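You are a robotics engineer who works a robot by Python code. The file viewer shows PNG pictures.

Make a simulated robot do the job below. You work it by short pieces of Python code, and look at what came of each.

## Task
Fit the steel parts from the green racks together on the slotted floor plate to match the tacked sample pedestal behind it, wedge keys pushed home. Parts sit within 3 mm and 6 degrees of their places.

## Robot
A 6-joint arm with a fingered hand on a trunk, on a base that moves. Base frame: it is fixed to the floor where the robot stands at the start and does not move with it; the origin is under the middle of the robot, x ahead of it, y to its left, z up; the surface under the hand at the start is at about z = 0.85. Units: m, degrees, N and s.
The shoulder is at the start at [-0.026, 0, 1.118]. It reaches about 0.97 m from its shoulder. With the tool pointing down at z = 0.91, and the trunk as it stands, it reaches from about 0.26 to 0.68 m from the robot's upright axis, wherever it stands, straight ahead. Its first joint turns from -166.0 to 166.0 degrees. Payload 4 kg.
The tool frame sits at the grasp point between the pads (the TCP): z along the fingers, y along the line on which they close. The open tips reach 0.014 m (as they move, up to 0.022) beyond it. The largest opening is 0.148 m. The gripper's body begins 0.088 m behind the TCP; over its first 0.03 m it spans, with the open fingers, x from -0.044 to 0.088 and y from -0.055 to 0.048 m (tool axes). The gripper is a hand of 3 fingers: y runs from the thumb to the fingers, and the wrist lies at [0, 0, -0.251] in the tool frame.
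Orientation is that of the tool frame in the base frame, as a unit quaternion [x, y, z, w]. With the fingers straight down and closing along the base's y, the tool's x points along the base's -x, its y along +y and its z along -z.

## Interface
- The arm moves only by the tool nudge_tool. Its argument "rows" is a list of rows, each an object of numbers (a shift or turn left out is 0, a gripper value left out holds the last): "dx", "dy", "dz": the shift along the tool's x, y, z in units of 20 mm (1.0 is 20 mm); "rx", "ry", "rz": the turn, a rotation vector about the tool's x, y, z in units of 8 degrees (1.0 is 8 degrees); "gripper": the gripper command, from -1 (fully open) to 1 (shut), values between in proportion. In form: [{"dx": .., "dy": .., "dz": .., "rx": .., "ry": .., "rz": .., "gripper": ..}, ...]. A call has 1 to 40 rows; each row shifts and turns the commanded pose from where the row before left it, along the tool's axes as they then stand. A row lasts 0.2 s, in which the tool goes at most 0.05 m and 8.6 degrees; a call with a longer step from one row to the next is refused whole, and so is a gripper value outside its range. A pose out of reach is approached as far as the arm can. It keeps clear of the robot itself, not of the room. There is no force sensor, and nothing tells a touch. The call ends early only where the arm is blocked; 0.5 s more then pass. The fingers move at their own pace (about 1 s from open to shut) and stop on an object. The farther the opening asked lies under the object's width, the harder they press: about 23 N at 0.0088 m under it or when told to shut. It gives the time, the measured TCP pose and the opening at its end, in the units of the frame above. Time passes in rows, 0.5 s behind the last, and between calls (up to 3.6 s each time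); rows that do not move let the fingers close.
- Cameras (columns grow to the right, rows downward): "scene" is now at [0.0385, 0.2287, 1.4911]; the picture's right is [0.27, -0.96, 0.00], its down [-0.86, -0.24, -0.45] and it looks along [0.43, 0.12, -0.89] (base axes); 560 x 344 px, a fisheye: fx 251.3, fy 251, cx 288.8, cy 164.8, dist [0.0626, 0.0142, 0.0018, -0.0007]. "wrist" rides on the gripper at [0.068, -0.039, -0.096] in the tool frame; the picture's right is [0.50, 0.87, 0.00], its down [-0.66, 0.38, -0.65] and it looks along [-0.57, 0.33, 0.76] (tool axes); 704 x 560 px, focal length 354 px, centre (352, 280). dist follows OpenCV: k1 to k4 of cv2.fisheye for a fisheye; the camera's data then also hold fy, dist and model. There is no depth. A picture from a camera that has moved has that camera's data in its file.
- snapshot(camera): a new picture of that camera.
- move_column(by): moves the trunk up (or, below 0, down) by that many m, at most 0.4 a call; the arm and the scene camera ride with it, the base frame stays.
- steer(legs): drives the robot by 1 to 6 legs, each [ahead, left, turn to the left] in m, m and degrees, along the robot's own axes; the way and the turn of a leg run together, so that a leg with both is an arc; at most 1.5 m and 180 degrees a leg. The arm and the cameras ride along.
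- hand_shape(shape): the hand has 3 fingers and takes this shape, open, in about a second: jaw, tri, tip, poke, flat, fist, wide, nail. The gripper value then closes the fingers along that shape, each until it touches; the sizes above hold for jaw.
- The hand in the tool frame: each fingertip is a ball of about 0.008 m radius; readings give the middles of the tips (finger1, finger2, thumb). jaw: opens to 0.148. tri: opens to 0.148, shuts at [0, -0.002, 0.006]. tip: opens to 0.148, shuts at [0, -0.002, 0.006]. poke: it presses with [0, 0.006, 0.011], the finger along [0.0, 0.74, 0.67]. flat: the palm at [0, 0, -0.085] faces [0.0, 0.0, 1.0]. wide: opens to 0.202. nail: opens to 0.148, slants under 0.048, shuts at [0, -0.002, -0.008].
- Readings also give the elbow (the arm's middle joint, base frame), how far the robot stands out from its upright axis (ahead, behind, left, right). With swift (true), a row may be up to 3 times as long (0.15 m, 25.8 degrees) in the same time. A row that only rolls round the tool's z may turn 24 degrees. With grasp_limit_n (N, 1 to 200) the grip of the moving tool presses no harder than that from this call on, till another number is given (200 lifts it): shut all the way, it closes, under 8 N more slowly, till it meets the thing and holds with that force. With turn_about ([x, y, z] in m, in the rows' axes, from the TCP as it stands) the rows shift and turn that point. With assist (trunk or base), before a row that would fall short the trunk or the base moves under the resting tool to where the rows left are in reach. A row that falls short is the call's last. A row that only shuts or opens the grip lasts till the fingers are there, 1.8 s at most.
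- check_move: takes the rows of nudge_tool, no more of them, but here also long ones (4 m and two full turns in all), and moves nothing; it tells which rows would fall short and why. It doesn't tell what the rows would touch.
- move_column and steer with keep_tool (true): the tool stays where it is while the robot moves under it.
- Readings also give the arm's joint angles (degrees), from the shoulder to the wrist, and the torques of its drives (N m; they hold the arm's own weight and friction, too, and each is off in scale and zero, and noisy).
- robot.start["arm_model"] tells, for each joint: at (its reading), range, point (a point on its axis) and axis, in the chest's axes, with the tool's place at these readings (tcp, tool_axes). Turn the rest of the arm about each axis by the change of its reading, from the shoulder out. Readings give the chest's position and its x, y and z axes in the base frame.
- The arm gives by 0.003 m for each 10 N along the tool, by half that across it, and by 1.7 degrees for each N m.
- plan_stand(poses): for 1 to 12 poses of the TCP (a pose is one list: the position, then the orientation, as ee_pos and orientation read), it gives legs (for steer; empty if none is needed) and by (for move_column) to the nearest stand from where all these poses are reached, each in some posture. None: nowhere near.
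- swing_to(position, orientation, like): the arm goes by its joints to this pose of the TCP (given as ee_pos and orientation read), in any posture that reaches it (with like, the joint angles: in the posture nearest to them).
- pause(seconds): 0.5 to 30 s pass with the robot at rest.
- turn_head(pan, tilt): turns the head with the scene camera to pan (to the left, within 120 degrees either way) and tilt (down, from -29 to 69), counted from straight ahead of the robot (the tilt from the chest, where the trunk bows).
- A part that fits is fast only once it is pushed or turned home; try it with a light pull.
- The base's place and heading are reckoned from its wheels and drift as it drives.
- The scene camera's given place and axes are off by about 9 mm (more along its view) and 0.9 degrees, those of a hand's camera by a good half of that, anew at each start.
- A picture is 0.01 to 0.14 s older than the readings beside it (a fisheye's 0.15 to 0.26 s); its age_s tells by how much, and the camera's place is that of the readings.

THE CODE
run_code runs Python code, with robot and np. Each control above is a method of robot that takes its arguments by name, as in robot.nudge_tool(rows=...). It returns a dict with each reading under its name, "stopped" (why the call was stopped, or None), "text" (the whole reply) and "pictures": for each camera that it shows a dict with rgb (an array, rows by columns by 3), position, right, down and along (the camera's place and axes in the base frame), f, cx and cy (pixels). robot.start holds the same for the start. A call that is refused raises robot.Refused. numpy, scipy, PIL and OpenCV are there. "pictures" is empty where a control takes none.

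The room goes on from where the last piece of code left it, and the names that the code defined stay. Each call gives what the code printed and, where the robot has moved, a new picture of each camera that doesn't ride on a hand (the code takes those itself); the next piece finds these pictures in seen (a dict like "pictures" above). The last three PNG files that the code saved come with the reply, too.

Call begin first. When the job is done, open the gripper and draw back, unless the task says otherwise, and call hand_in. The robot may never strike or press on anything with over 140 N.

Request:
begin()

```text
The code runs in /workdir/runs/start0.
time: 0.0
ee_pos: [0.3779, -0.1579, 1.1386]
orientation: [0.001, 1.0, 0.0, 0.0]
gripper_width: 0.1479
shape: jaw
fingertips: [[0.071, 0.0407, 0.0068], [-0.0708, 0.0415, 0.0062], [0.0006, -0.0813, 0.0062]]
joint angles: [23.5, 2.0, 0.0, 102.3, 3.4, 68.4, -114.6]
joint torques: [0.44, -11.14, 1.16, -7.85, 0.07, 0.04, 0.1]
elbow: [0.0748, -0.0189, 1.4815]
trunk travel left (down, up): [-0.269, 0.048]
robot x, y, heading: [-0.0004, 0.0038, -0.1]
stands out: [0.46, 0.282, 0.352, 0.26]
chest position: [-0.056, -0.001, 1.1219]
chest axes: [[0.9903, 0.0, -0.1388], [0.0, 1.0, 0.0], [0.1388, 0.0, 0.9903]]
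head pan, tilt: [15.8, 63.4]
at 0 s; pictures: scene
```

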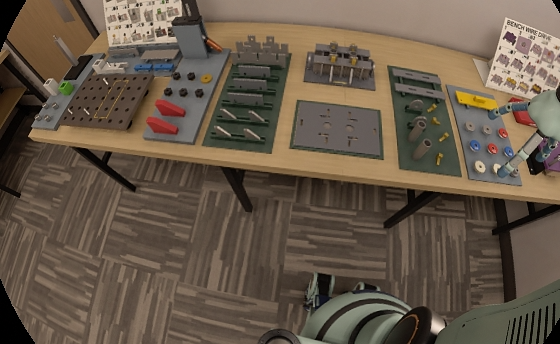

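```python
import numpy as np, cv2
from PIL import Image
print(robot.start.keys())
for k,v in robot.start.items():
    if k not in ('pictures','text'): print(k, v)
s=robot.snapshot(camera='scene')
p=s['pictures']['scene']
print({k:v for k,v in p.items() if k!='rgb'})
Image.fromarray(p['rgb']).crop((190,20,480,190)).resize((1450,850),Image.LANCZOS).save('a.png')
w=robot.snapshot(camera='wrist')['pictures']['wrist']
print({k:v for k,v in w.items() if k!='rgb'})
Image.fromarray(w['rgb']).save('w.png')
```

```text
dict_keys(['stopped', 'text', 'time', 'ee_pos', 'orientation', 'gripper_width', 'shape', 'fingertips', 'joint angles', 'joint torques', 'elbow', 'trunk travel left (down, up)', 'robot x, y, heading', 'stands out', 'chest position', 'chest axes', 'head pan, tilt', 'pictures', 'arm_model'])
stopped None
time 0.0
ee_pos [0.3779, -0.1579, 1.1386]
orientation [0.001, 1.0, 0.0, 0.0]
gripper_width 0.1479
shape jaw
fingertips [[0.071, 0.0407, 0.0068], [-0.0708, 0.0415, 0.0062], [0.0006, -0.0813, 0.0062]]
joint angles [23.5, 2.0, 0.0, 102.3, 3.4, 68.4, -114.6]
joint torques [0.44, -11.14, 1.16, -7.85, 0.07, 0.04, 0.1]
elbow [0.0748, -0.0189, 1.4815]
trunk travel left (down, up) [-0.269, 0.048]
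robot x, y, heading [-0.0004, 0.0038, -0.1]
stands out [0.46, 0.282, 0.352, 0.26]
chest position [-0.056, -0.001, 1.1219]
chest axes [[0.9903, 0.0, -0.1388], [0.0, 1.0, 0.0], [0.1388, 0.0, 0.9903]]
head pan, tilt [15.8, 63.4]
arm_model {'at': [23.53, 1.99, 0.0, 102.3, 3.42, 68.39, -114.58], 'range': [[-164.0, 164.0], [-84.0, 118.0], [0.0, 0.0], [2.0, 147.0], [-164.0, 164.0], [-115.0, 115.0], [-172.0, 172.0]], 'point': [[0.03, 0.0, -0.1675], [0.03, 0.0, 0.0], [0.0336, -0.0016, 0.1123], [0.0768, -0.0204, 0.3728], [0.1837, -0.0669, 0.3824], [0.3925, -0.1578, 0.3243], [0.4022, -0.1578, 0.255]], 'axis': [[0.0, 0.0, -1.0], [0.3992, 0.9169, 0.0], [0.0, 0.0, 0.0], [0.3992, 0.9169, 0.0], [0.8885, -0.3868, -0.2469], [0.412, 0.9094, 0.0579], [0.1392, -0.0001, -0.9903]], 'slides': [False, False, False, False, False, False, False], 'tcp': [0.4274, -0.1578, 0.0761], 'tool_axes': [[-0.9903, 0.0, -0.1392], [0.0, 1.0, -0.0001], [0.1392, -0.0001, -0.9903]]}
{'position': array([0.0385, 0.2287, 1.4911]), 'right': array([ 0.2729, -0.9621,  0.    ]), 'down': array([-0.8603, -0.244 , -0.4477]), 'along': array([ 0.4307,  0.1222, -0.8942]), 'f': 251.3, 'cx': 288.8, 'cy': 164.8, 'fy': 251.0, 'dist': array([ 0.0626,  0.0142,  0.0018, -0.0007]), 'model': 'fisheye', 'age_s': 0.2}
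{'position': array([ 0.3116, -0.1985,  1.2351]), 'right': array([-4.987e-01,  8.668e-01,  7.000e-04]), 'down': array([0.6568, 0.3774, 0.6529]), 'along': array([ 0.5656,  0.3261, -0.7574]), 'f': 354.1, 'cx': 352.0, 'cy': 280.0, 'age_s': 0.037}
at 0 s; pictures: a.png, w.png
```

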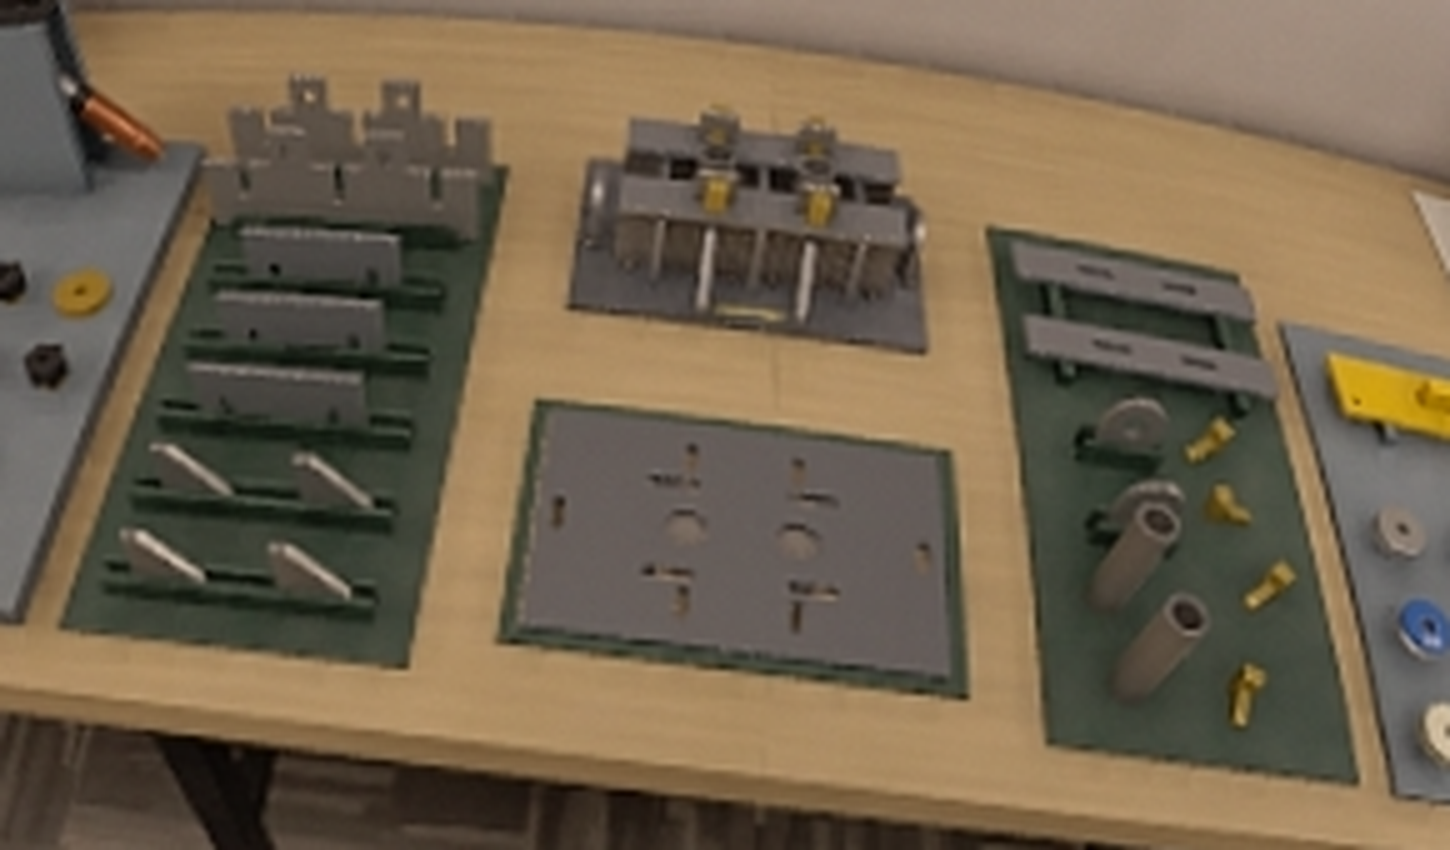

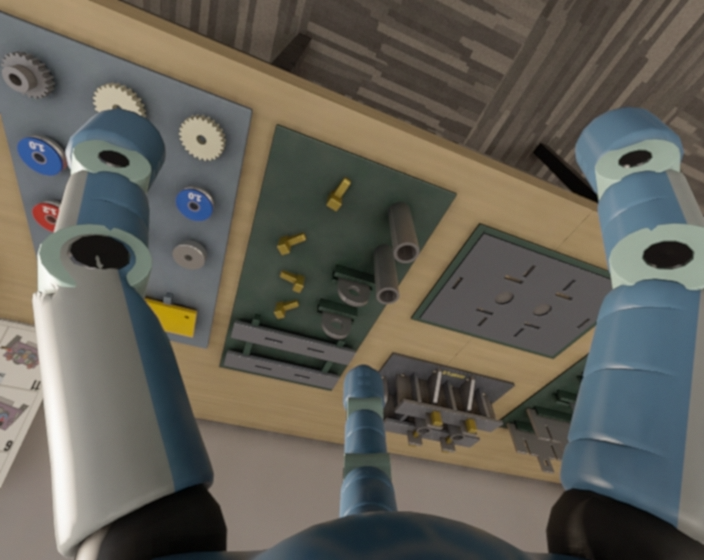

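```python
import time, pickle
src = r'''
import numpy as np, cv2, pickle, os, time
from PIL import Image
from scipy.spatial.transform import Rotation as Rot
np.set_printoptions(precision=4, suppress=True, linewidth=160)
def ray(p,uv):
    uv=np.atleast_2d(np.array(uv,float))
    if p.get('model')=='fisheye':
        K=np.array([[p['f'],0,p['cx']],[0,p['fy'],p['cy']],[0,0,1]])
        n=cv2.fisheye.undistortPoints(uv.reshape(-1,1,2),K,np.array(p['dist'],float)).reshape(-1,2)
    else:
        n=(uv-[p['cx'],p['cy']])/p['f']
    d=n[:,:1]*p['right']+n[:,1:]*p['down']+p['along']
    return d/np.linalg.norm(d,axis=1,keepdims=True)
def onz(p,uv,z):
    d=ray(p,uv); t=(z-p['position'][2])/d[:,2]
    return p['position']+d*t[:,None]
def proj(p,X):
    X=np.atleast_2d(np.array(X,float))-p['position']
    c=np.stack([X@p['right'],X@p['down'],X@p['along']],1)
    n=c[:,:2]/c[:,2:]
    if p.get('model')=='fisheye':
        r=np.linalg.norm(n,axis=1)+1e-12; th=np.arctan(r); k=p['dist']
        td=th*(1+k[0]*th**2+k[1]*th**4+k[2]*th**6+k[3]*th**8)
        n=n*(td/r)[:,None]
        return n*[p['f'],p['fy']]+[p['cx'],p['cy']]
    return n*p['f']+[p['cx'],p['cy']]
def crop(p,box,s,name):
    im=p['rgb'] if isinstance(p,dict) else p
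    x0,y0,x1,y1=box
    Image.fromarray(im).crop(box).resize((int((x1-x0)*s),int((y1-y0)*s)),Image.BICUBIC).save(name)
'''
open('h1.py','w').write(src); exec(src)
def S(u,v): return (190+u/5-0.4,20+v/5-0.4)
for n,uv in dict(plate=[S(540,408),S(948,455),S(950,678),S(515,625)],sample=[S(588,160),S(925,350),S(570,305)],L=[S(505,170),S(408,665),S(62,628)],R=[S(990,230),S(1240,275),S(1357,782),S(1048,742)],edge=[S(10,690),S(700,765),S(1200,830)]).items():
    print(n,onz(p,uv,0.85))
```

```text
plate [[0.5838 0.3529 0.85  ]
 [0.6279 0.0784 0.85  ]
 [0.4533 0.0615 0.85  ]
 [0.4152 0.3238 0.85  ]]
sample [[0.8518 0.3834 0.85  ]
 [0.7223 0.1024 0.85  ]
 [0.6849 0.3572 0.85  ]]
L [[0.8205 0.4432 0.85  ]
 [0.3717 0.3768 0.85  ]
 [0.3394 0.5917 0.85  ]]
R [[ 0.8787  0.0592  0.85  ]
 [ 0.9158 -0.1607  0.85  ]
 [ 0.4585 -0.2222  0.85  ]
 [ 0.4271 -0.0042  0.85  ]]
edge [[ 0.2906  0.6053  0.85  ]
 [ 0.355   0.1985  0.85  ]
 [ 0.3951 -0.1073  0.85  ]]
at 0 s; pictures: none, as the robot has not moved
```

```python
src = r'''
class G: pass
try: g
except NameError:
    g=G(); g.last=robot.start; g.cp=np.array(robot.start['ee_pos'],float); g.cR=Rot.from_quat(robot.start['orientation']).as_matrix(); g.grip=-1.0; g.shots={}; g.n=0
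def upd(r):
    if 'ee_pos' in r: g.last=r
    return r
def pose(r=None):
    r=r or g.last
    return np.array(r['ee_pos'],float), Rot.from_quat(r['orientation']).as_matrix()
def sync():
    g.cp,g.cR=pose()
def mkrows(p0,R0,p1,R1,step=0.03,astep=6.0,grip=None,n=None):
    p1=np.array(p1,float)
    rv=Rot.from_matrix(R0.T@R1).as_rotvec()
    if n is None: n=max(1,int(np.ceil(max(np.linalg.norm(p1-p0)/step,np.degrees(np.linalg.norm(rv))/astep)-1e-9)))
    rows=[];R=R0.copy();dR=Rot.from_rotvec(rv/n).as_matrix()
    for i in range(n):
        d=R.T@((p1-p0)/n)/0.02; a=np.degrees(rv/n)/8
        row=dict(dx=float(d[0]),dy=float(d[1]),dz=float(d[2]),rx=float(a[0]),ry=float(a[1]),rz=float(a[2]))
        if grip is not None: row['gripper']=float(grip)
        rows.append(row);R=R@dR
    return rows
def rep(r,tag=''):
    p,R=pose(r)
    e=p-g.cp; a=np.degrees(Rot.from_matrix(R@g.cR.T).as_rotvec())
    print(tag,'t%.0f'%r['time'],'pos',p,'err mm',np.round(e*1000,1),'deg',np.round(a,1),'w',r['gripper_width'],'STOP '+str(r['stopped']) if r['stopped'] else '')
def go(p1=None,R1=None,step=0.03,astep=6.0,grip=None,quiet=False,n=None,hold=0,**kw):
    p1=g.cp.copy() if p1 is None else np.array(p1,float); R1=g.cR.copy() if R1 is None else R1
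    rows=mkrows(g.cp,g.cR,p1,R1,step,astep,grip,n)+[dict(dx=0.0)]*hold
    if grip is not None: g.grip=grip
    for i in range(0,len(rows),40):
        r=upd(robot.nudge_tool(rows=rows[i:i+40],**kw))
        if r['stopped']: break
    g.cp,g.cR=p1,R1
    if not quiet or r['stopped']: rep(r)
    if r['stopped']:
        sync(); raise RuntimeError('stopped: '+str(r['stopped']))
    return r
def chk(p1,R1):
    rv=np.degrees(Rot.from_matrix(g.cR.T@R1).as_rotvec())
    rows=mkrows(g.cp,g.cR,p1,R1,0.1,20)
    return robot.check_move(rows=rows)
def shot(name=None,cam='wrist'):
    r=upd(robot.snapshot(camera=cam)); p=dict(r['pictures'][cam])
    p['ee'],p['R']=pose(); p['base']=g.last['robot x, y, heading']; p['q']=g.last['joint angles']; p['tips']=g.last['fingertips']; p['cp']=g.cp.copy(); p['cR']=g.cR.copy()
    g.n+=1; name=name or 's%d'%g.n
    g.shots[name]=p; os.makedirs('sh',exist_ok=True); pickle.dump(p,open('sh/%s.pk'%name,'wb'))
    return p
def show(p,name='w.png',s=1.5):
    im=p['rgb'] if isinstance(p,dict) else p
    crop(im,(0,0,im.shape[1],im.shape[0]),s,name)
def Rz(a): return Rot.from_euler('z',a,degrees=True).as_matrix()
def Rx(a): return Rot.from_euler('x',a,degrees=True).as_matrix()
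def Ry(a): return Rot.from_euler('y',a,degrees=True).as_matrix()
RD=np.diag([-1.,1,-1])
'''
open('h2.py','w').write(src); exec(src)
P0,R0=pose()
CP=R0.T@(w['position']-P0); CR=R0.T@np.stack([w['right'],w['down'],w['along']],1)
print(CP);print(CR)
r=upd(robot.turn_head(pan=0,tilt=69))
print(r['text'])
show(r['pictures']['scene'] if r['pictures'] else shot(cam='scene'),'a.png',2.5)
```

```text
[ 0.0662 -0.0407 -0.0965]
[[ 0.5004 -0.656  -0.5649]
 [ 0.8658  0.3787  0.3272]
 [-0.0007 -0.6529  0.7574]]
time: 1.2
ee_pos: [0.3779, -0.1579, 1.1386]
orientation: [0.001, 1.0, 0.0, 0.0]
gripper_width: 0.1479
shape: jaw
fingertips: [[0.071, 0.0407, 0.0068], [-0.0708, 0.0415, 0.0062], [0.0006, -0.0813, 0.0062]]
joint angles: [23.5, 2.0, 0.0, 102.3, 3.4, 68.4, -114.6]
joint torques: [0.44, -11.03, 1.28, -7.81, 0.1, 0.04, 0.1]
elbow: [0.0748, -0.0189, 1.4815]
trunk travel left (down, up): [-0.269, 0.048]
robot x, y, heading: [-0.0004, 0.0038, -0.1]
stands out: [0.46, 0.282, 0.335, 0.26]
chest position: [-0.056, -0.001, 1.1219]
chest axes: [[0.9903, 0.0, -0.1388], [0.0, 1.0, 0.0], [0.1388, 0.0, 0.9903]]
head pan, tilt: [0.0, 68.7]
at 1 s; pictures: scene, a.png
```

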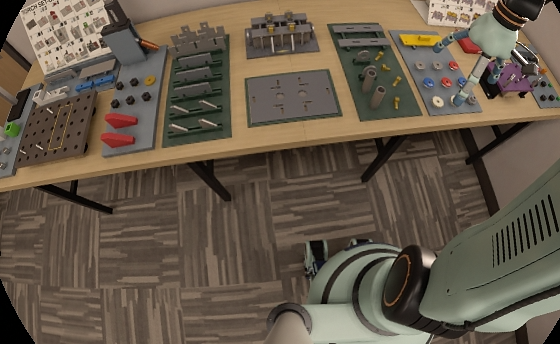

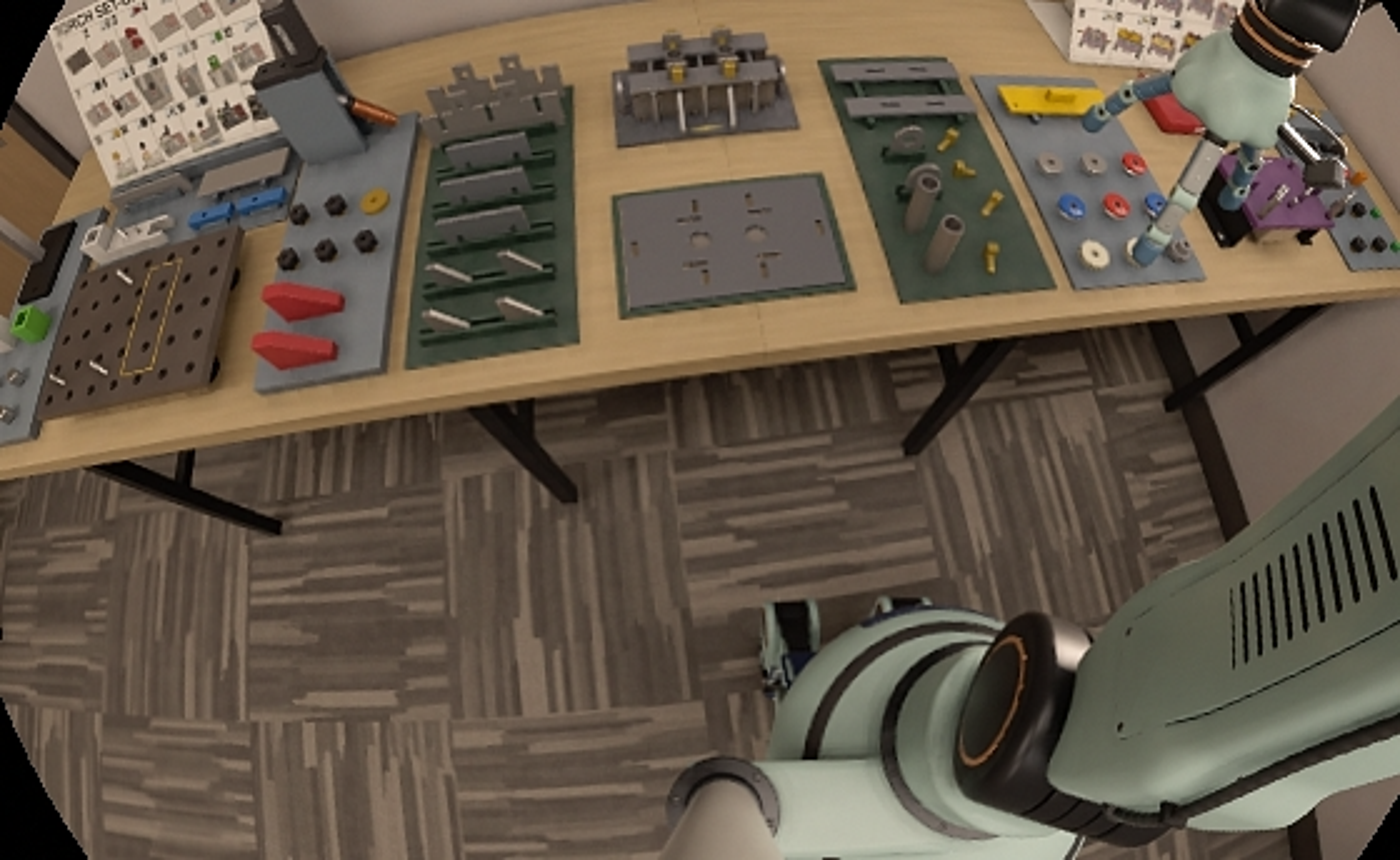

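```python
p=seen['scene']
print('feet',onz(p,np.array([[570,500],[912,452],[275,530],[1172,408]])/2.5,0))
print('wheels',onz(p,np.array([[790,600],[900,597]])/2.5,0.1))
for z in (0.6,0.7,0.8,0.9): print(z,onz(p,np.array([[920,607],[780,700]])/2.5,z))
print('edge',onz(p,np.array([[0,458],[760,352],[1390,285]])/2.5,0.85))
print('plate',onz(p,np.array([[618,200],[818,178],[848,285],[627,310]])/2.5,0.855))
q=Rot.from_matrix(Rz(9)@RD).as_quat()
for P in ([0.52,0.2,0.9],[0.78,0.55,0.93],[0.85,-0.05,0.89],[0.4,0.55,0.89]):
    print(P,robot.plan_stand(poses=[P+list(q)])['text'])
print(robot.plan_stand(poses=[P+list(q) for P in ([0.52,0.2,0.9],[0.78,0.55,0.93],[0.85,-0.05,0.89],[0.4,0.55,0.89],[0.46,-0.15,0.88])])['text'])
```

```text
feet [[ 0.3812  0.5829  0.    ]
 [ 0.5034 -0.273   0.    ]
 [ 0.2675  1.4317  0.    ]
 [ 0.6246 -1.1183  0.    ]]
wheels [[ 0.135   0.0622  0.1   ]
 [ 0.1339 -0.1838  0.1   ]]
0.6 [[ 0.082  -0.0703  0.6   ]
 [-0.0392  0.1318  0.6   ]]
0.7 [[ 0.0765 -0.0386  0.7   ]
 [-0.031   0.1406  0.7   ]]
0.8 [[ 0.071  -0.007   0.8   ]
 [-0.0228  0.1494  0.8   ]]
0.9 [[ 0.0655  0.0247  0.9   ]
 [-0.0146  0.1583  0.9   ]]
edge [[ 0.2032  1.3655  0.85  ]
 [ 0.3542  0.1667  0.85  ]
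 [ 0.5229 -0.9777  0.85  ]]
plate [[0.5751 0.3445 0.855 ]
 [0.6133 0.082  0.855 ]
 [0.4427 0.0588 0.855 ]
 [0.4073 0.3205 0.855 ]]
[0.52, 0.2, 0.9] legs: []
by: 0.0
[0.78, 0.55, 0.93] legs: [[0.3, 0.3, 0.0]]
by: -0.1
[0.85, -0.05, 0.89] legs: [[0.375, 0.075, 0.0]]
by: -0.2
[0.4, 0.55, 0.89] legs: [[0.075, 0.15, 0.0]]
by: 0.0
legs: [[0.375, 0.225, 0.0], [0.0, 0.0, 15.0]]
by: -0.2
at 1 s; pictures: scene
```

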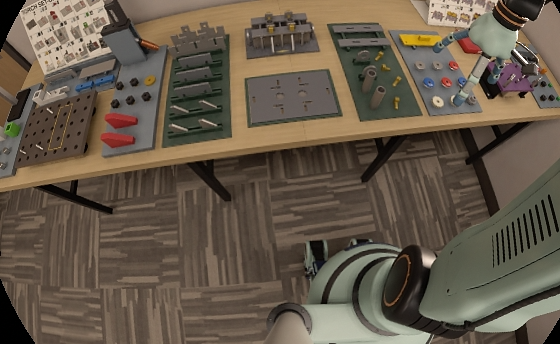

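```python
r=upd(robot.steer(legs=[[0.0,0.146,0],[0,0,8.1],[0.14,-0.02,0]]))
print(r['text']); sync()
r=upd(robot.turn_head(pan=-20,tilt=60))
show(r['pictures']['scene'],'a.png',2.5)
```

```text
time: 5.2
ee_pos: [0.5399, 0.0456, 1.1379]
orientation: [-0.071, 0.997, 0.0, 0.0]
gripper_width: 0.1479
shape: jaw
fingertips: [[0.071, 0.0407, 0.0068], [-0.0708, 0.0415, 0.0062], [0.0006, -0.0813, 0.0062]]
joint angles: [23.5, 2.0, 0.0, 102.3, 3.4, 68.4, -114.6]
joint torques: [0.45, -11.35, 1.17, -7.78, 0.11, 0.02, 0.11]
elbow: [0.219, 0.1366, 1.4823]
trunk travel left (down, up): [-0.269, 0.048]
robot x, y, heading: [0.1431, 0.1467, 8.0]
stands out: [0.46, 0.283, 0.335, 0.26]
chest position: [0.089, 0.1402, 1.1218]
chest axes: [[0.9804, 0.1402, -0.1384], [-0.1416, 0.9899, -0.0001], [0.137, 0.0197, 0.9904]]
head pan, tilt: [-0.1, 68.7]
Traceback (most recent call last):
  File "code5", line 5, in <module>
    show(r['pictures']['scene'],'a.png',2.5)
         ~~~~~~~~~~~~~^^^^^^^^^
KeyError: 'scene'
at 6 s; pictures: scene
```

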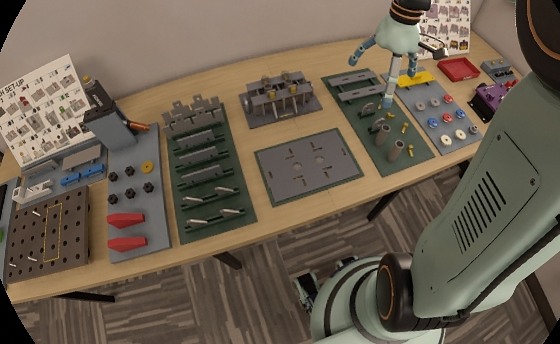

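```python
src=r'''
g.O=np.array([0.51,0.201,0.85]); g.W=Rz(8.0)
def w2b(X): return np.array(X,float)@g.W.T+g.O
def b2w(X): return (np.array(X,float)-g.O)@g.W
def gw(P=None,R=None,**kw):
    return go(None if P is None else w2b(P), None if R is None else g.W@R, **kw)
def cw(): return b2w(g.cp), g.W.T@g.cR
def mw():
    p,R=pose(); return b2w(p), g.W.T@R
def chkw(P,R): return chk(w2b(P),g.W@R)['text']
def TD(yaw=0): return Rz(yaw)@RD
def lookpose(T,dist,R):
    """tool pose (work frame) with orientation R such that the camera sees T at image point, at dist"""
    c=np.array(T,float)-dist*(R@CR[:,2])
    return c-R@CP,R
'''
open('h3.py','w').write(src); exec(src)
ims=[]
for s in ('fist','flat','wide','nail'):
    r=upd(robot.hand_shape(shape=s)); print(s,r['fingertips'],r['gripper_width'])
    ims.append(shot()['rgb'])
Image.fromarray(np.vstack([np.hstack(ims[:2]),np.hstack(ims[2:])])).save('a.png')
```

```text
fist [[-0.0158, -0.0097, -0.0189], [0.0134, -0.0208, -0.0388], [0.0004, 0.0346, -0.0369]] 0.0003
flat [[0.0085, 0.0079, 0.0132], [-0.0078, -0.0014, 0.012], [0.0002, 0.0326, -0.0109]] 0.1421
wide [[0.093, 0.0538, -0.0093], [-0.0935, 0.0543, -0.009], [-0.0003, -0.1043, -0.0077]] 0.1892
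nail [[0.0717, 0.0408, 0.0056], [-0.072, 0.041, 0.0065], [-0.0002, -0.0828, 0.0049]] 0.1481
at 11 s; pictures: scene, a.png
```

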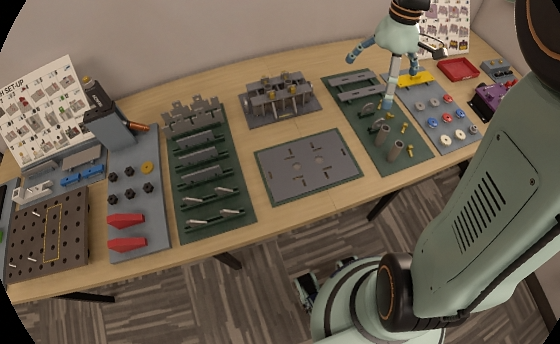

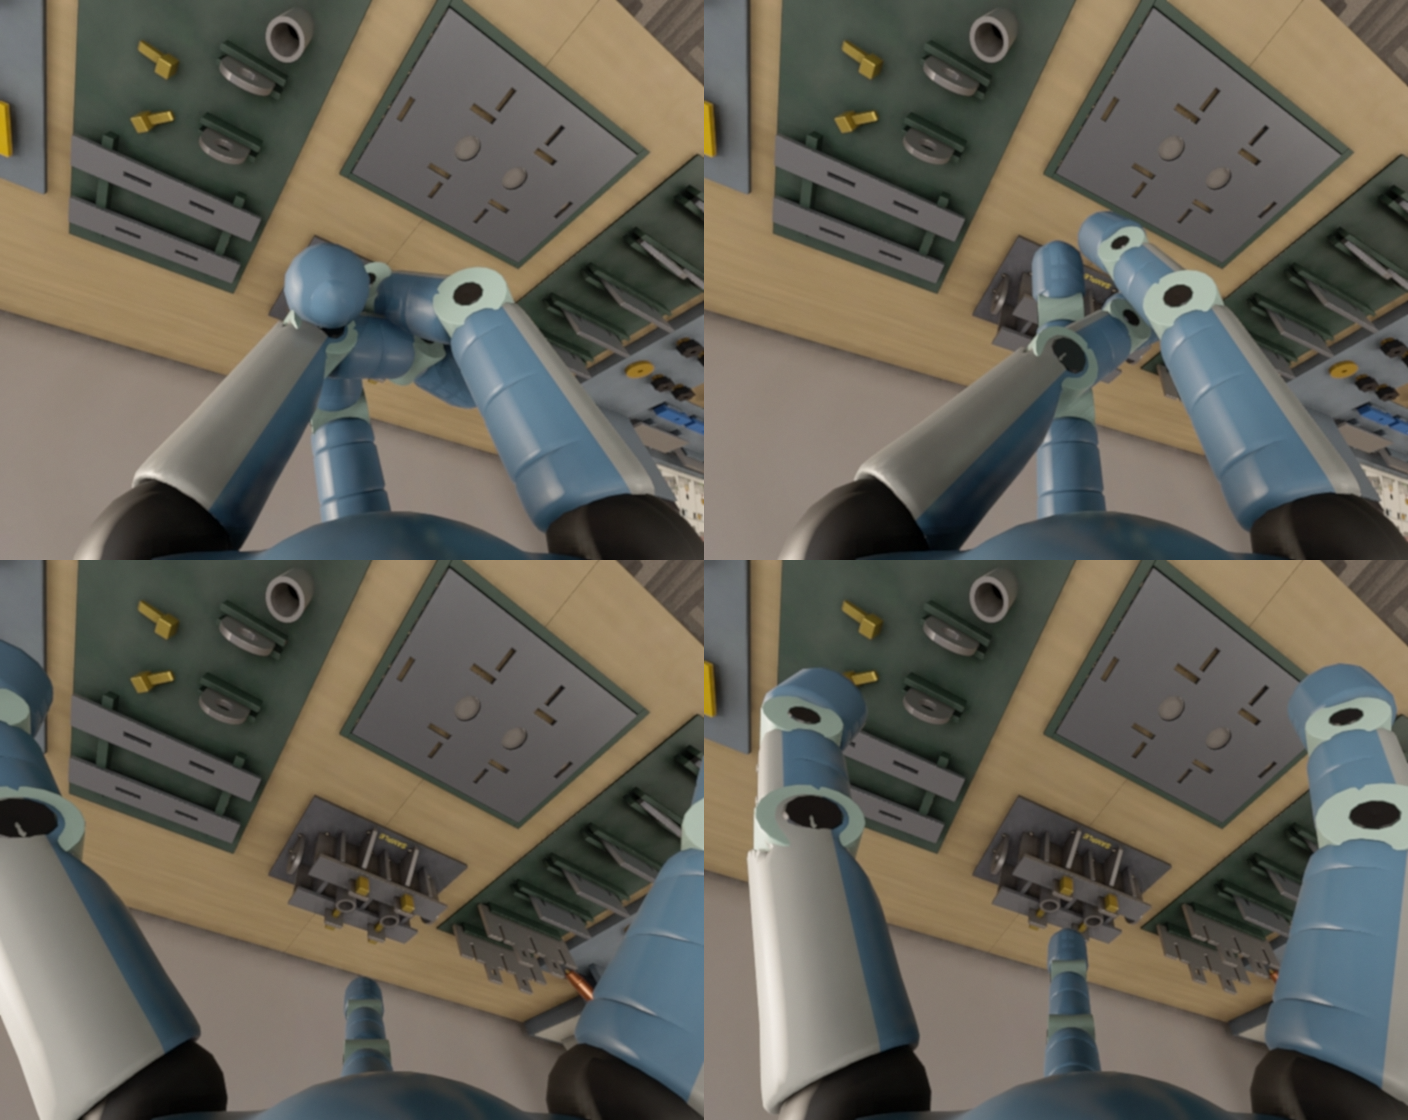

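```python
r=upd(robot.hand_shape(shape='wide'))
def showr(p,name='w.png',s=2,box=None):
    im=p['rgb']
    if box: im=im[box[1]:box[3],box[0]:box[2]]
    show(np.ascontiguousarray(im[::-1,::-1]),name,s)
T=[0.235,0,0.04]
for i,y in enumerate((-30,20,-80)):
    P,R=lookpose(T,0.25,TD(y)); print(P,chkw(P,R))
    gw(P,R); p=shot('smp%d'%i); showr(p,'a%d.png'%i,3,(152,110,552,430))
    print(g.last['joint angles'],g.last['chest position'])
```

```text
[0.1495 0.0019 0.1328] every row is in reach
fingertips at the last pose, as now bent (base frame): [[0.591, 0.31, 0.994], [0.767, 0.239, 0.994], [0.617, 0.122, 0.996]]
 t14 pos [0.6578 0.2226 0.9861] err mm [ 0.  -1.1  3.3] deg [ 0.   0.2 -0. ] w 0.2013 
[-0.1, 26.4, 0.0, 91.3, 0.1, 54.6, -59.8] [0.0897, 0.1401, 1.1215]
[ 0.1786 -0.0643  0.1328] every row is in reach
fingertips at the last pose, as now bent (base frame): [[0.586, 0.166, 0.996], [0.754, 0.255, 0.996], [0.747, 0.065, 0.998]]
 t16 pos [0.6951 0.1603 0.9833] err mm [-0.7 -1.9  0.5] deg [0. 0. 0.] w 0.2013 
[6.7, 31.1, 0.0, 83.1, 1.1, 57.9, -117.1] [0.0896, 0.1401, 1.1215]
[0.1815 0.0667 0.1328] every row is in reach
fingertips at the last pose, as now bent (base frame): [[0.704, 0.399, 0.996], [0.763, 0.218, 0.996], [0.577, 0.258, 0.998]]
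 t20 pos [0.6818 0.2921 0.9837] err mm [ 1.3 -0.3  0.9] deg [-0.3  0.  -0.2] w 0.2013 
[-6.9, 31.7, 0.0, 81.9, -1.5, 58.6, -2.2] [0.0895, 0.1403, 1.1215]
at 20 s; pictures: scene, a0.png, a1.png, a2.png
```

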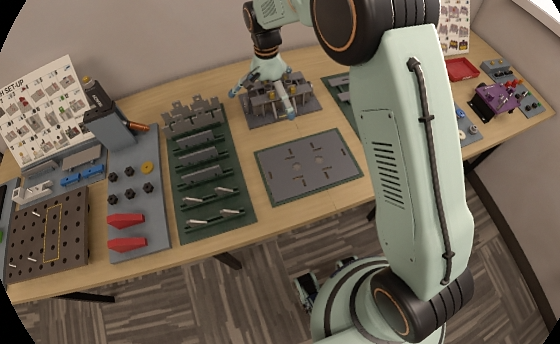

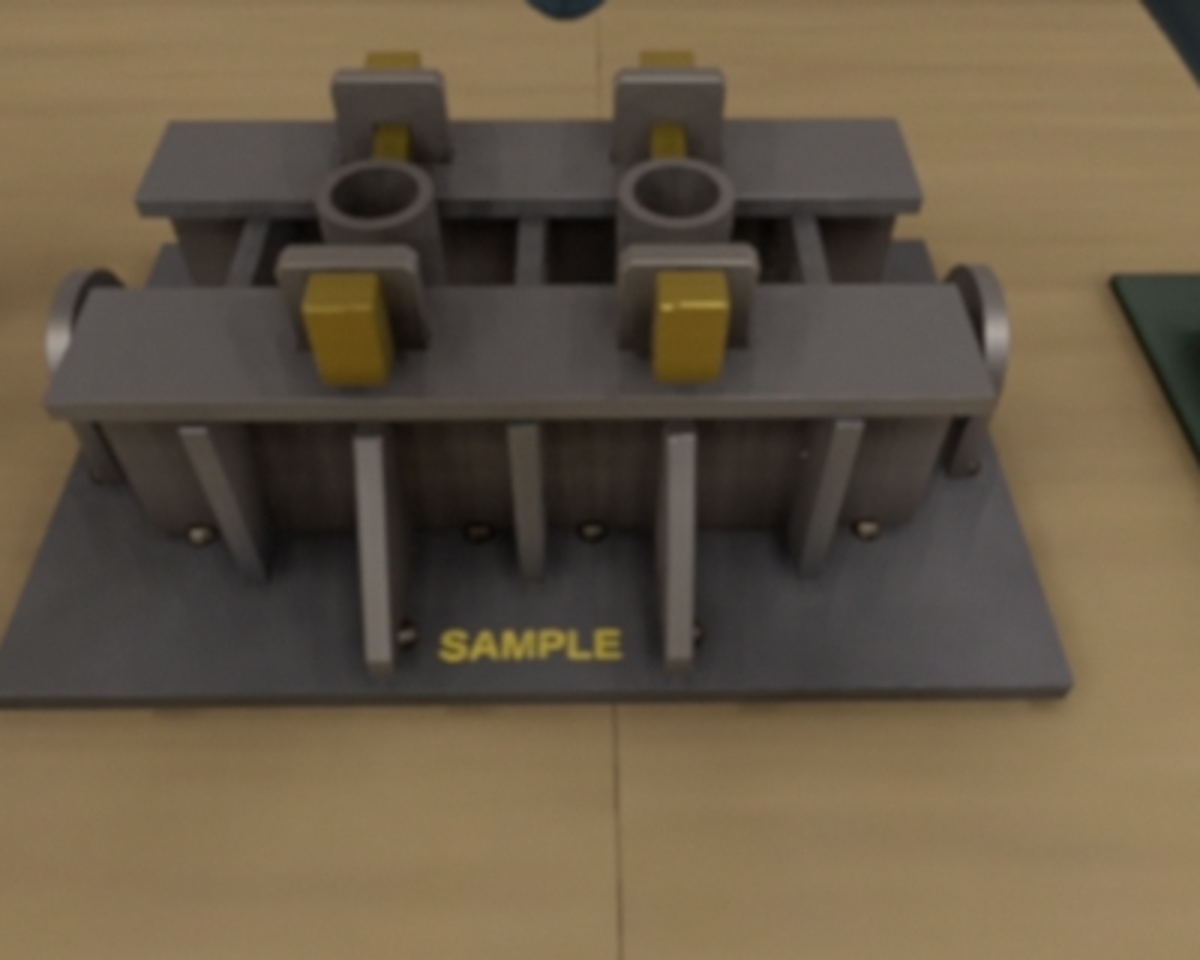

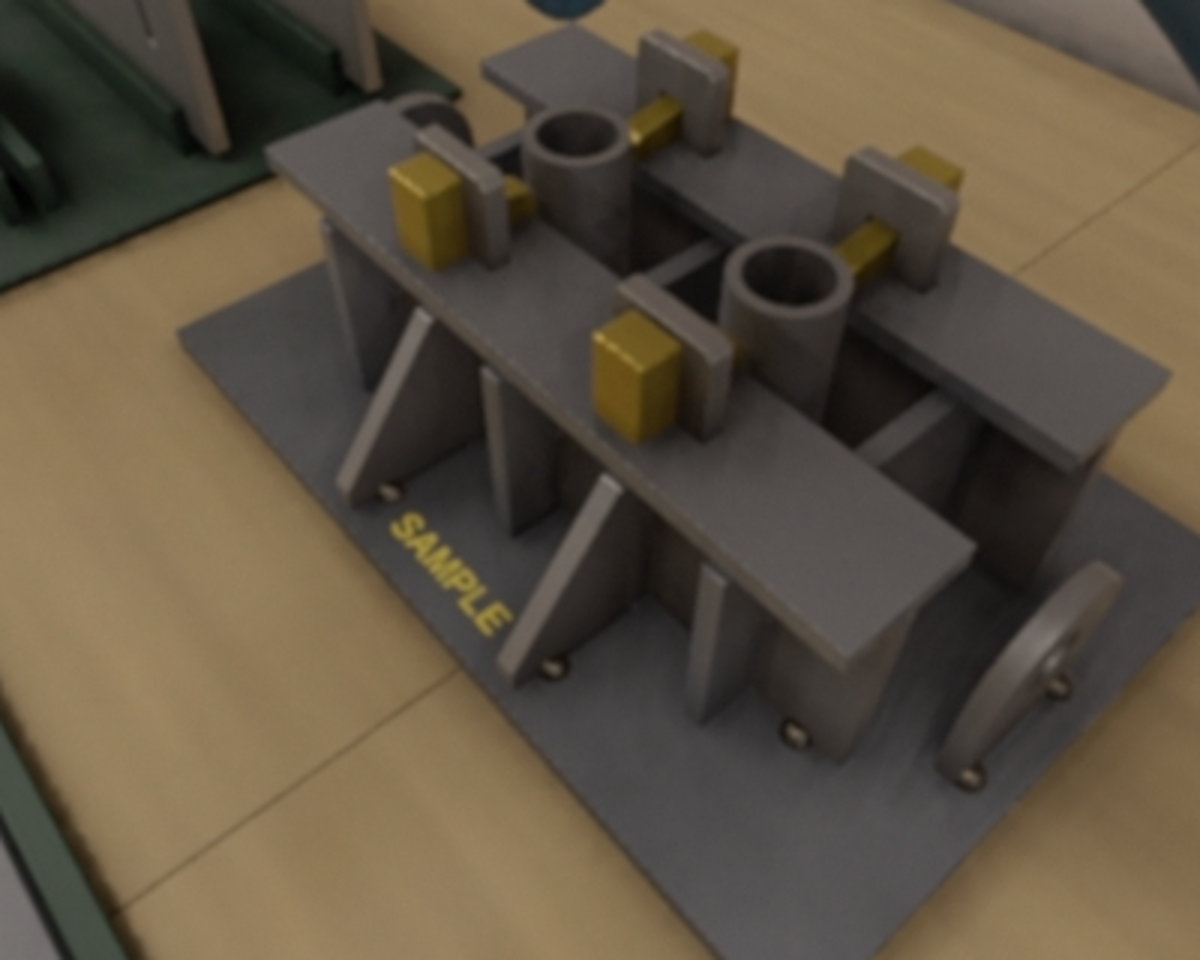

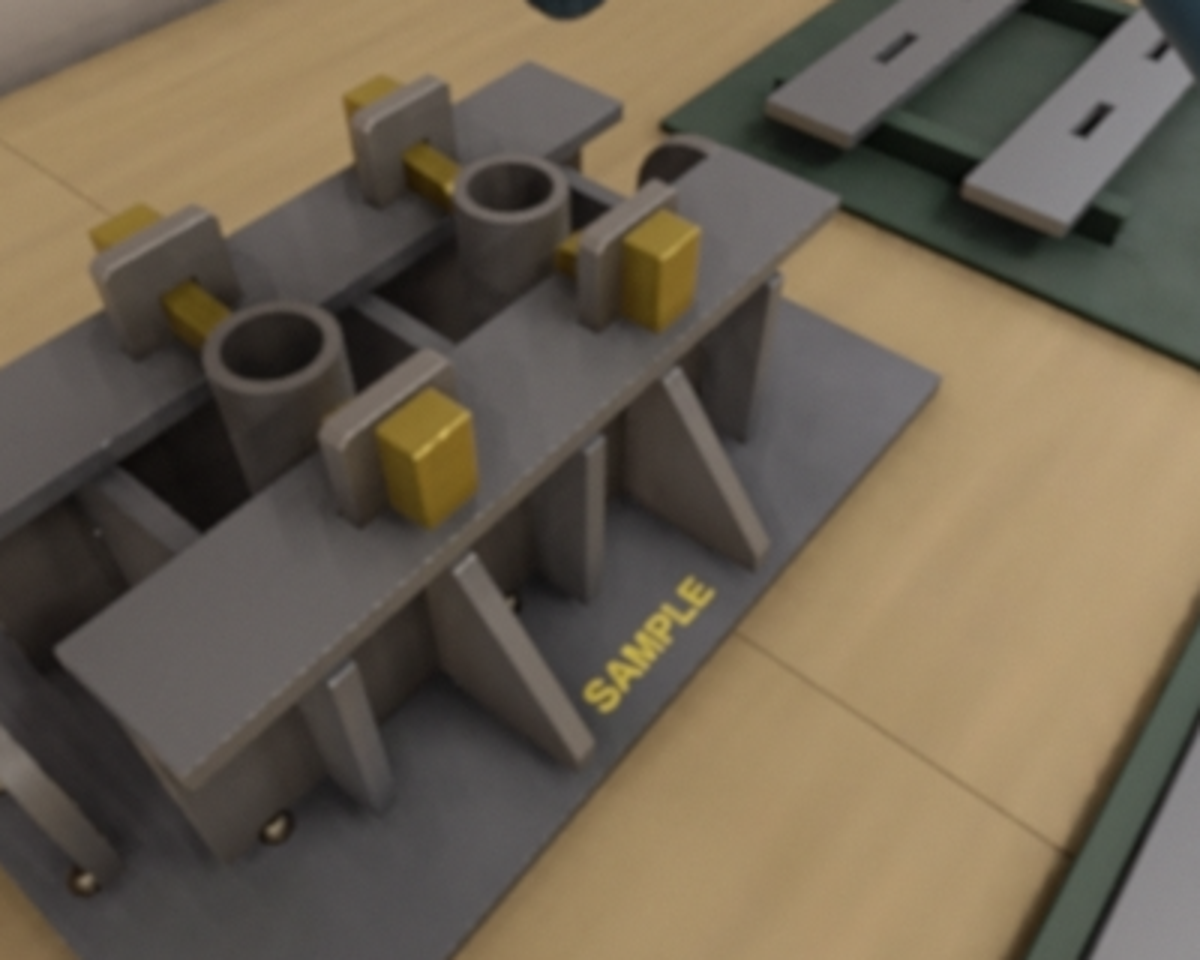

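```python
src=r'''
def settle(t=0.6): return upd(robot.pause(seconds=t))
def view(name,T,dist,R,zmin=0.13,quiet=True):
    P,R=lookpose(T,dist,R)
    assert P[2]>=zmin,P
    t=chkw(P,R)
    if not t.startswith('every row'): print(name,'skip',t); return None
    gw(P,R,quiet=True,step=0.04,astep=8); settle(1.0); p=shot(name)
    if not quiet: rep(g.last,name)
    return p
CAX=np.array([0.5,0.866,0.0])
def TT(yaw,tilt):
    """tool down with yaw, then tilted so that the camera looks steeper by tilt degrees"""
    return TD(yaw)@Rot.from_rotvec(np.radians(tilt)*CAX).as_matrix()
'''
open('h4.py','w').write(src); exec(src)
print(TT(-30,20)@CR[:,2],TT(-30,-20)@CR[:,2])
gw([0.1,0.03,0.17])
i=0
for y,t,d in [(-80,0,0.3),(-30,0,0.3),(20,0,0.3),(-30,20,0.27),(-120,0,0.3),(-120,25,0.27),(-165,0,0.3),(-210,0,0.3),(-210,20,0.27)]:
    p=view('pl%d'%i,[0,0,0.005],d,TT(y,t),zmin=0.12,quiet=False); i+=1
ims=[g.shots['pl%d'%k]['rgb'] for k in range(9) if 'pl%d'%k in g.shots]
def mont(ims,nc,name='a.png',s=0.7):
    ims=list(ims)
    while len(ims)%nc: ims.append(np.zeros_like(ims[0]))
    show(np.vstack([np.hstack(ims[i:i+nc]) for i in range(0,len(ims),nc)]),name,s)
mont(ims,3)
```

```text
[ 0.3545  0.0009 -0.935 ] [ 0.8725  0.0009 -0.4884]
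 t21 pos [0.6032 0.2425 1.0203] err mm [-1.7 -2.1  0.3] deg [-0.1 -0.2  0.1] w 0.2013 
pl0 t24 pos [0.4245 0.2777 0.9866] err mm [ 1.  -3.8  0.9] deg [-0.3  0.   0.1] w 0.2013 
pl1 t26 pos [0.3937 0.1838 0.9867] err mm [ 1.  -2.6  1. ] deg [-0.1  0.1 -0. ] w 0.2013 
pl2 t29 pos [0.4449 0.101  0.9871] err mm [-0.9 -0.8  1.4] deg [ 0.1 -0.1 -0.1] w 0.2013 
pl3 t32 pos [0.4552 0.1932 0.992 ] err mm [ 0.6 -2.   1.8] deg [-0.2  0.2  0.4] w 0.2013 
pl4 t36 pos [0.4959 0.3164 0.9866] err mm [ 0.5 -1.9  0.9] deg [-0.2  0.   0.1] w 0.2013 
pl5 t38 pos [0.505  0.2449 0.9956] err mm [-0.8  0.4  1.1] deg [-0.2 -0.2 -0.2] w 0.2014 
pl6 t41 pos [0.5832 0.2934 0.9861] err mm [ 0.6 -0.8  0.4] deg [ 0.  -0.2 -0. ] w 0.2014 
pl7 t43 pos [0.6277 0.2149 0.9868] err mm [ 0.4 -0.7  1.1] deg [ 0.1 -0.  -0.1] w 0.2014 
pl8 t45 pos [0.5662 0.2069 0.9912] err mm [0.8 0.1 1. ] deg [-0.   0.2 -0.1] w 0.2014
at 45 s; pictures: scene, a.png
```

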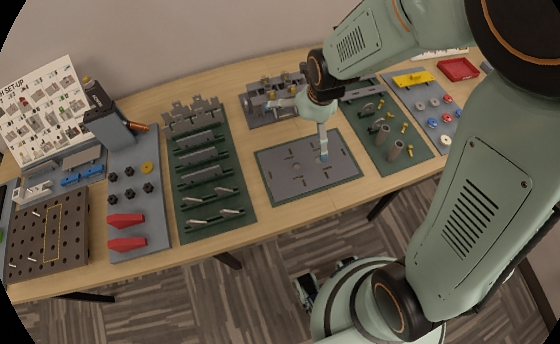

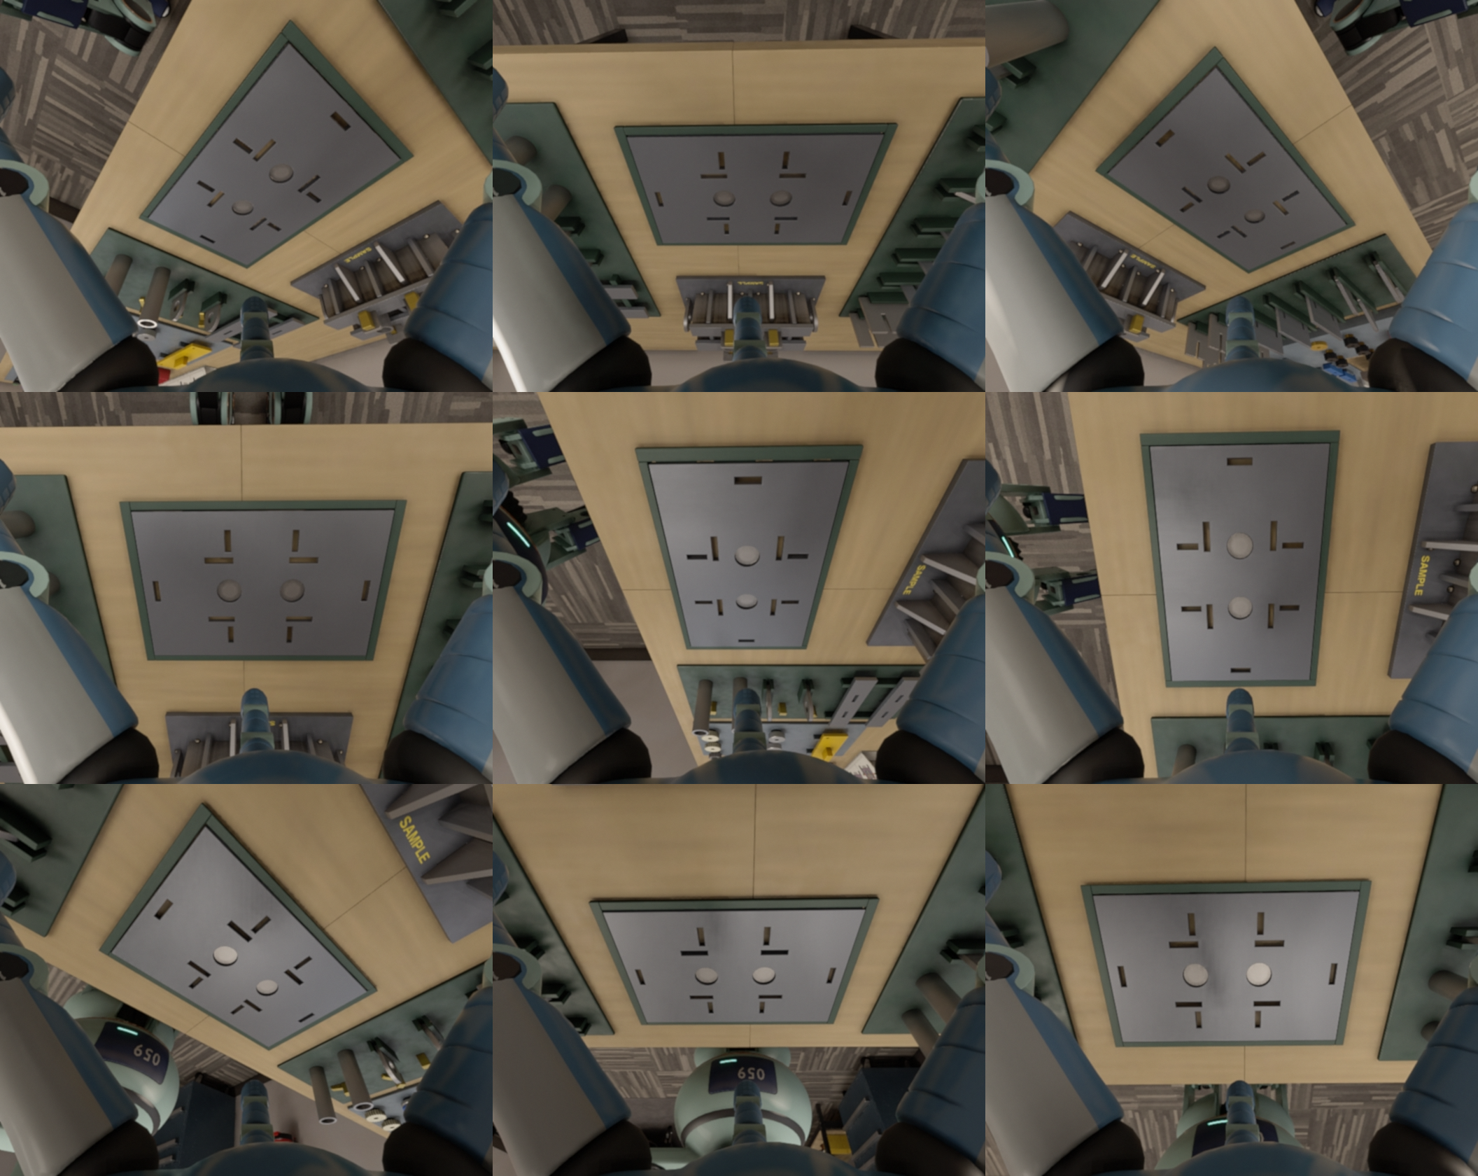

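```python
gw([0.05,0.1,0.2],TD(-120),step=0.04,astep=8,quiet=True)
gw([0.05,0.2,0.2],TD(-30),step=0.04,astep=8,quiet=True)
for n,T,d,R in [('L0',[-0.02,0.3,0.03],0.26,TT(-30,0)),('L1',[0.12,0.3,0.03],0.26,TT(-30,0)),('L2',[0.25,0.3,0.04],0.27,TT(-30,-10))]:
    p=view(n,T,d,R,zmin=0.12,quiet=False)
    if p: showr(p,n+'.png',2.5,(82,60,622,460))
```

```text
L0 t54 pos [0.358  0.4846 0.9816] err mm [1.  0.2 1.2] deg [-0.2 -0.3 -0.3] w 0.2014 
L1 t56 pos [0.4959 0.5021 0.9805] err mm [ 0.2 -1.8  0.1] deg [-0.2 -0.3 -0.1] w 0.2014 
L2 t58 pos [0.6018 0.5183 0.979 ] err mm [ 0.9 -0.4 -0.2] deg [-0.2 -0.2  0.2] w 0.2014
at 58 s; pictures: scene, L0.png, L1.png, L2.png
```

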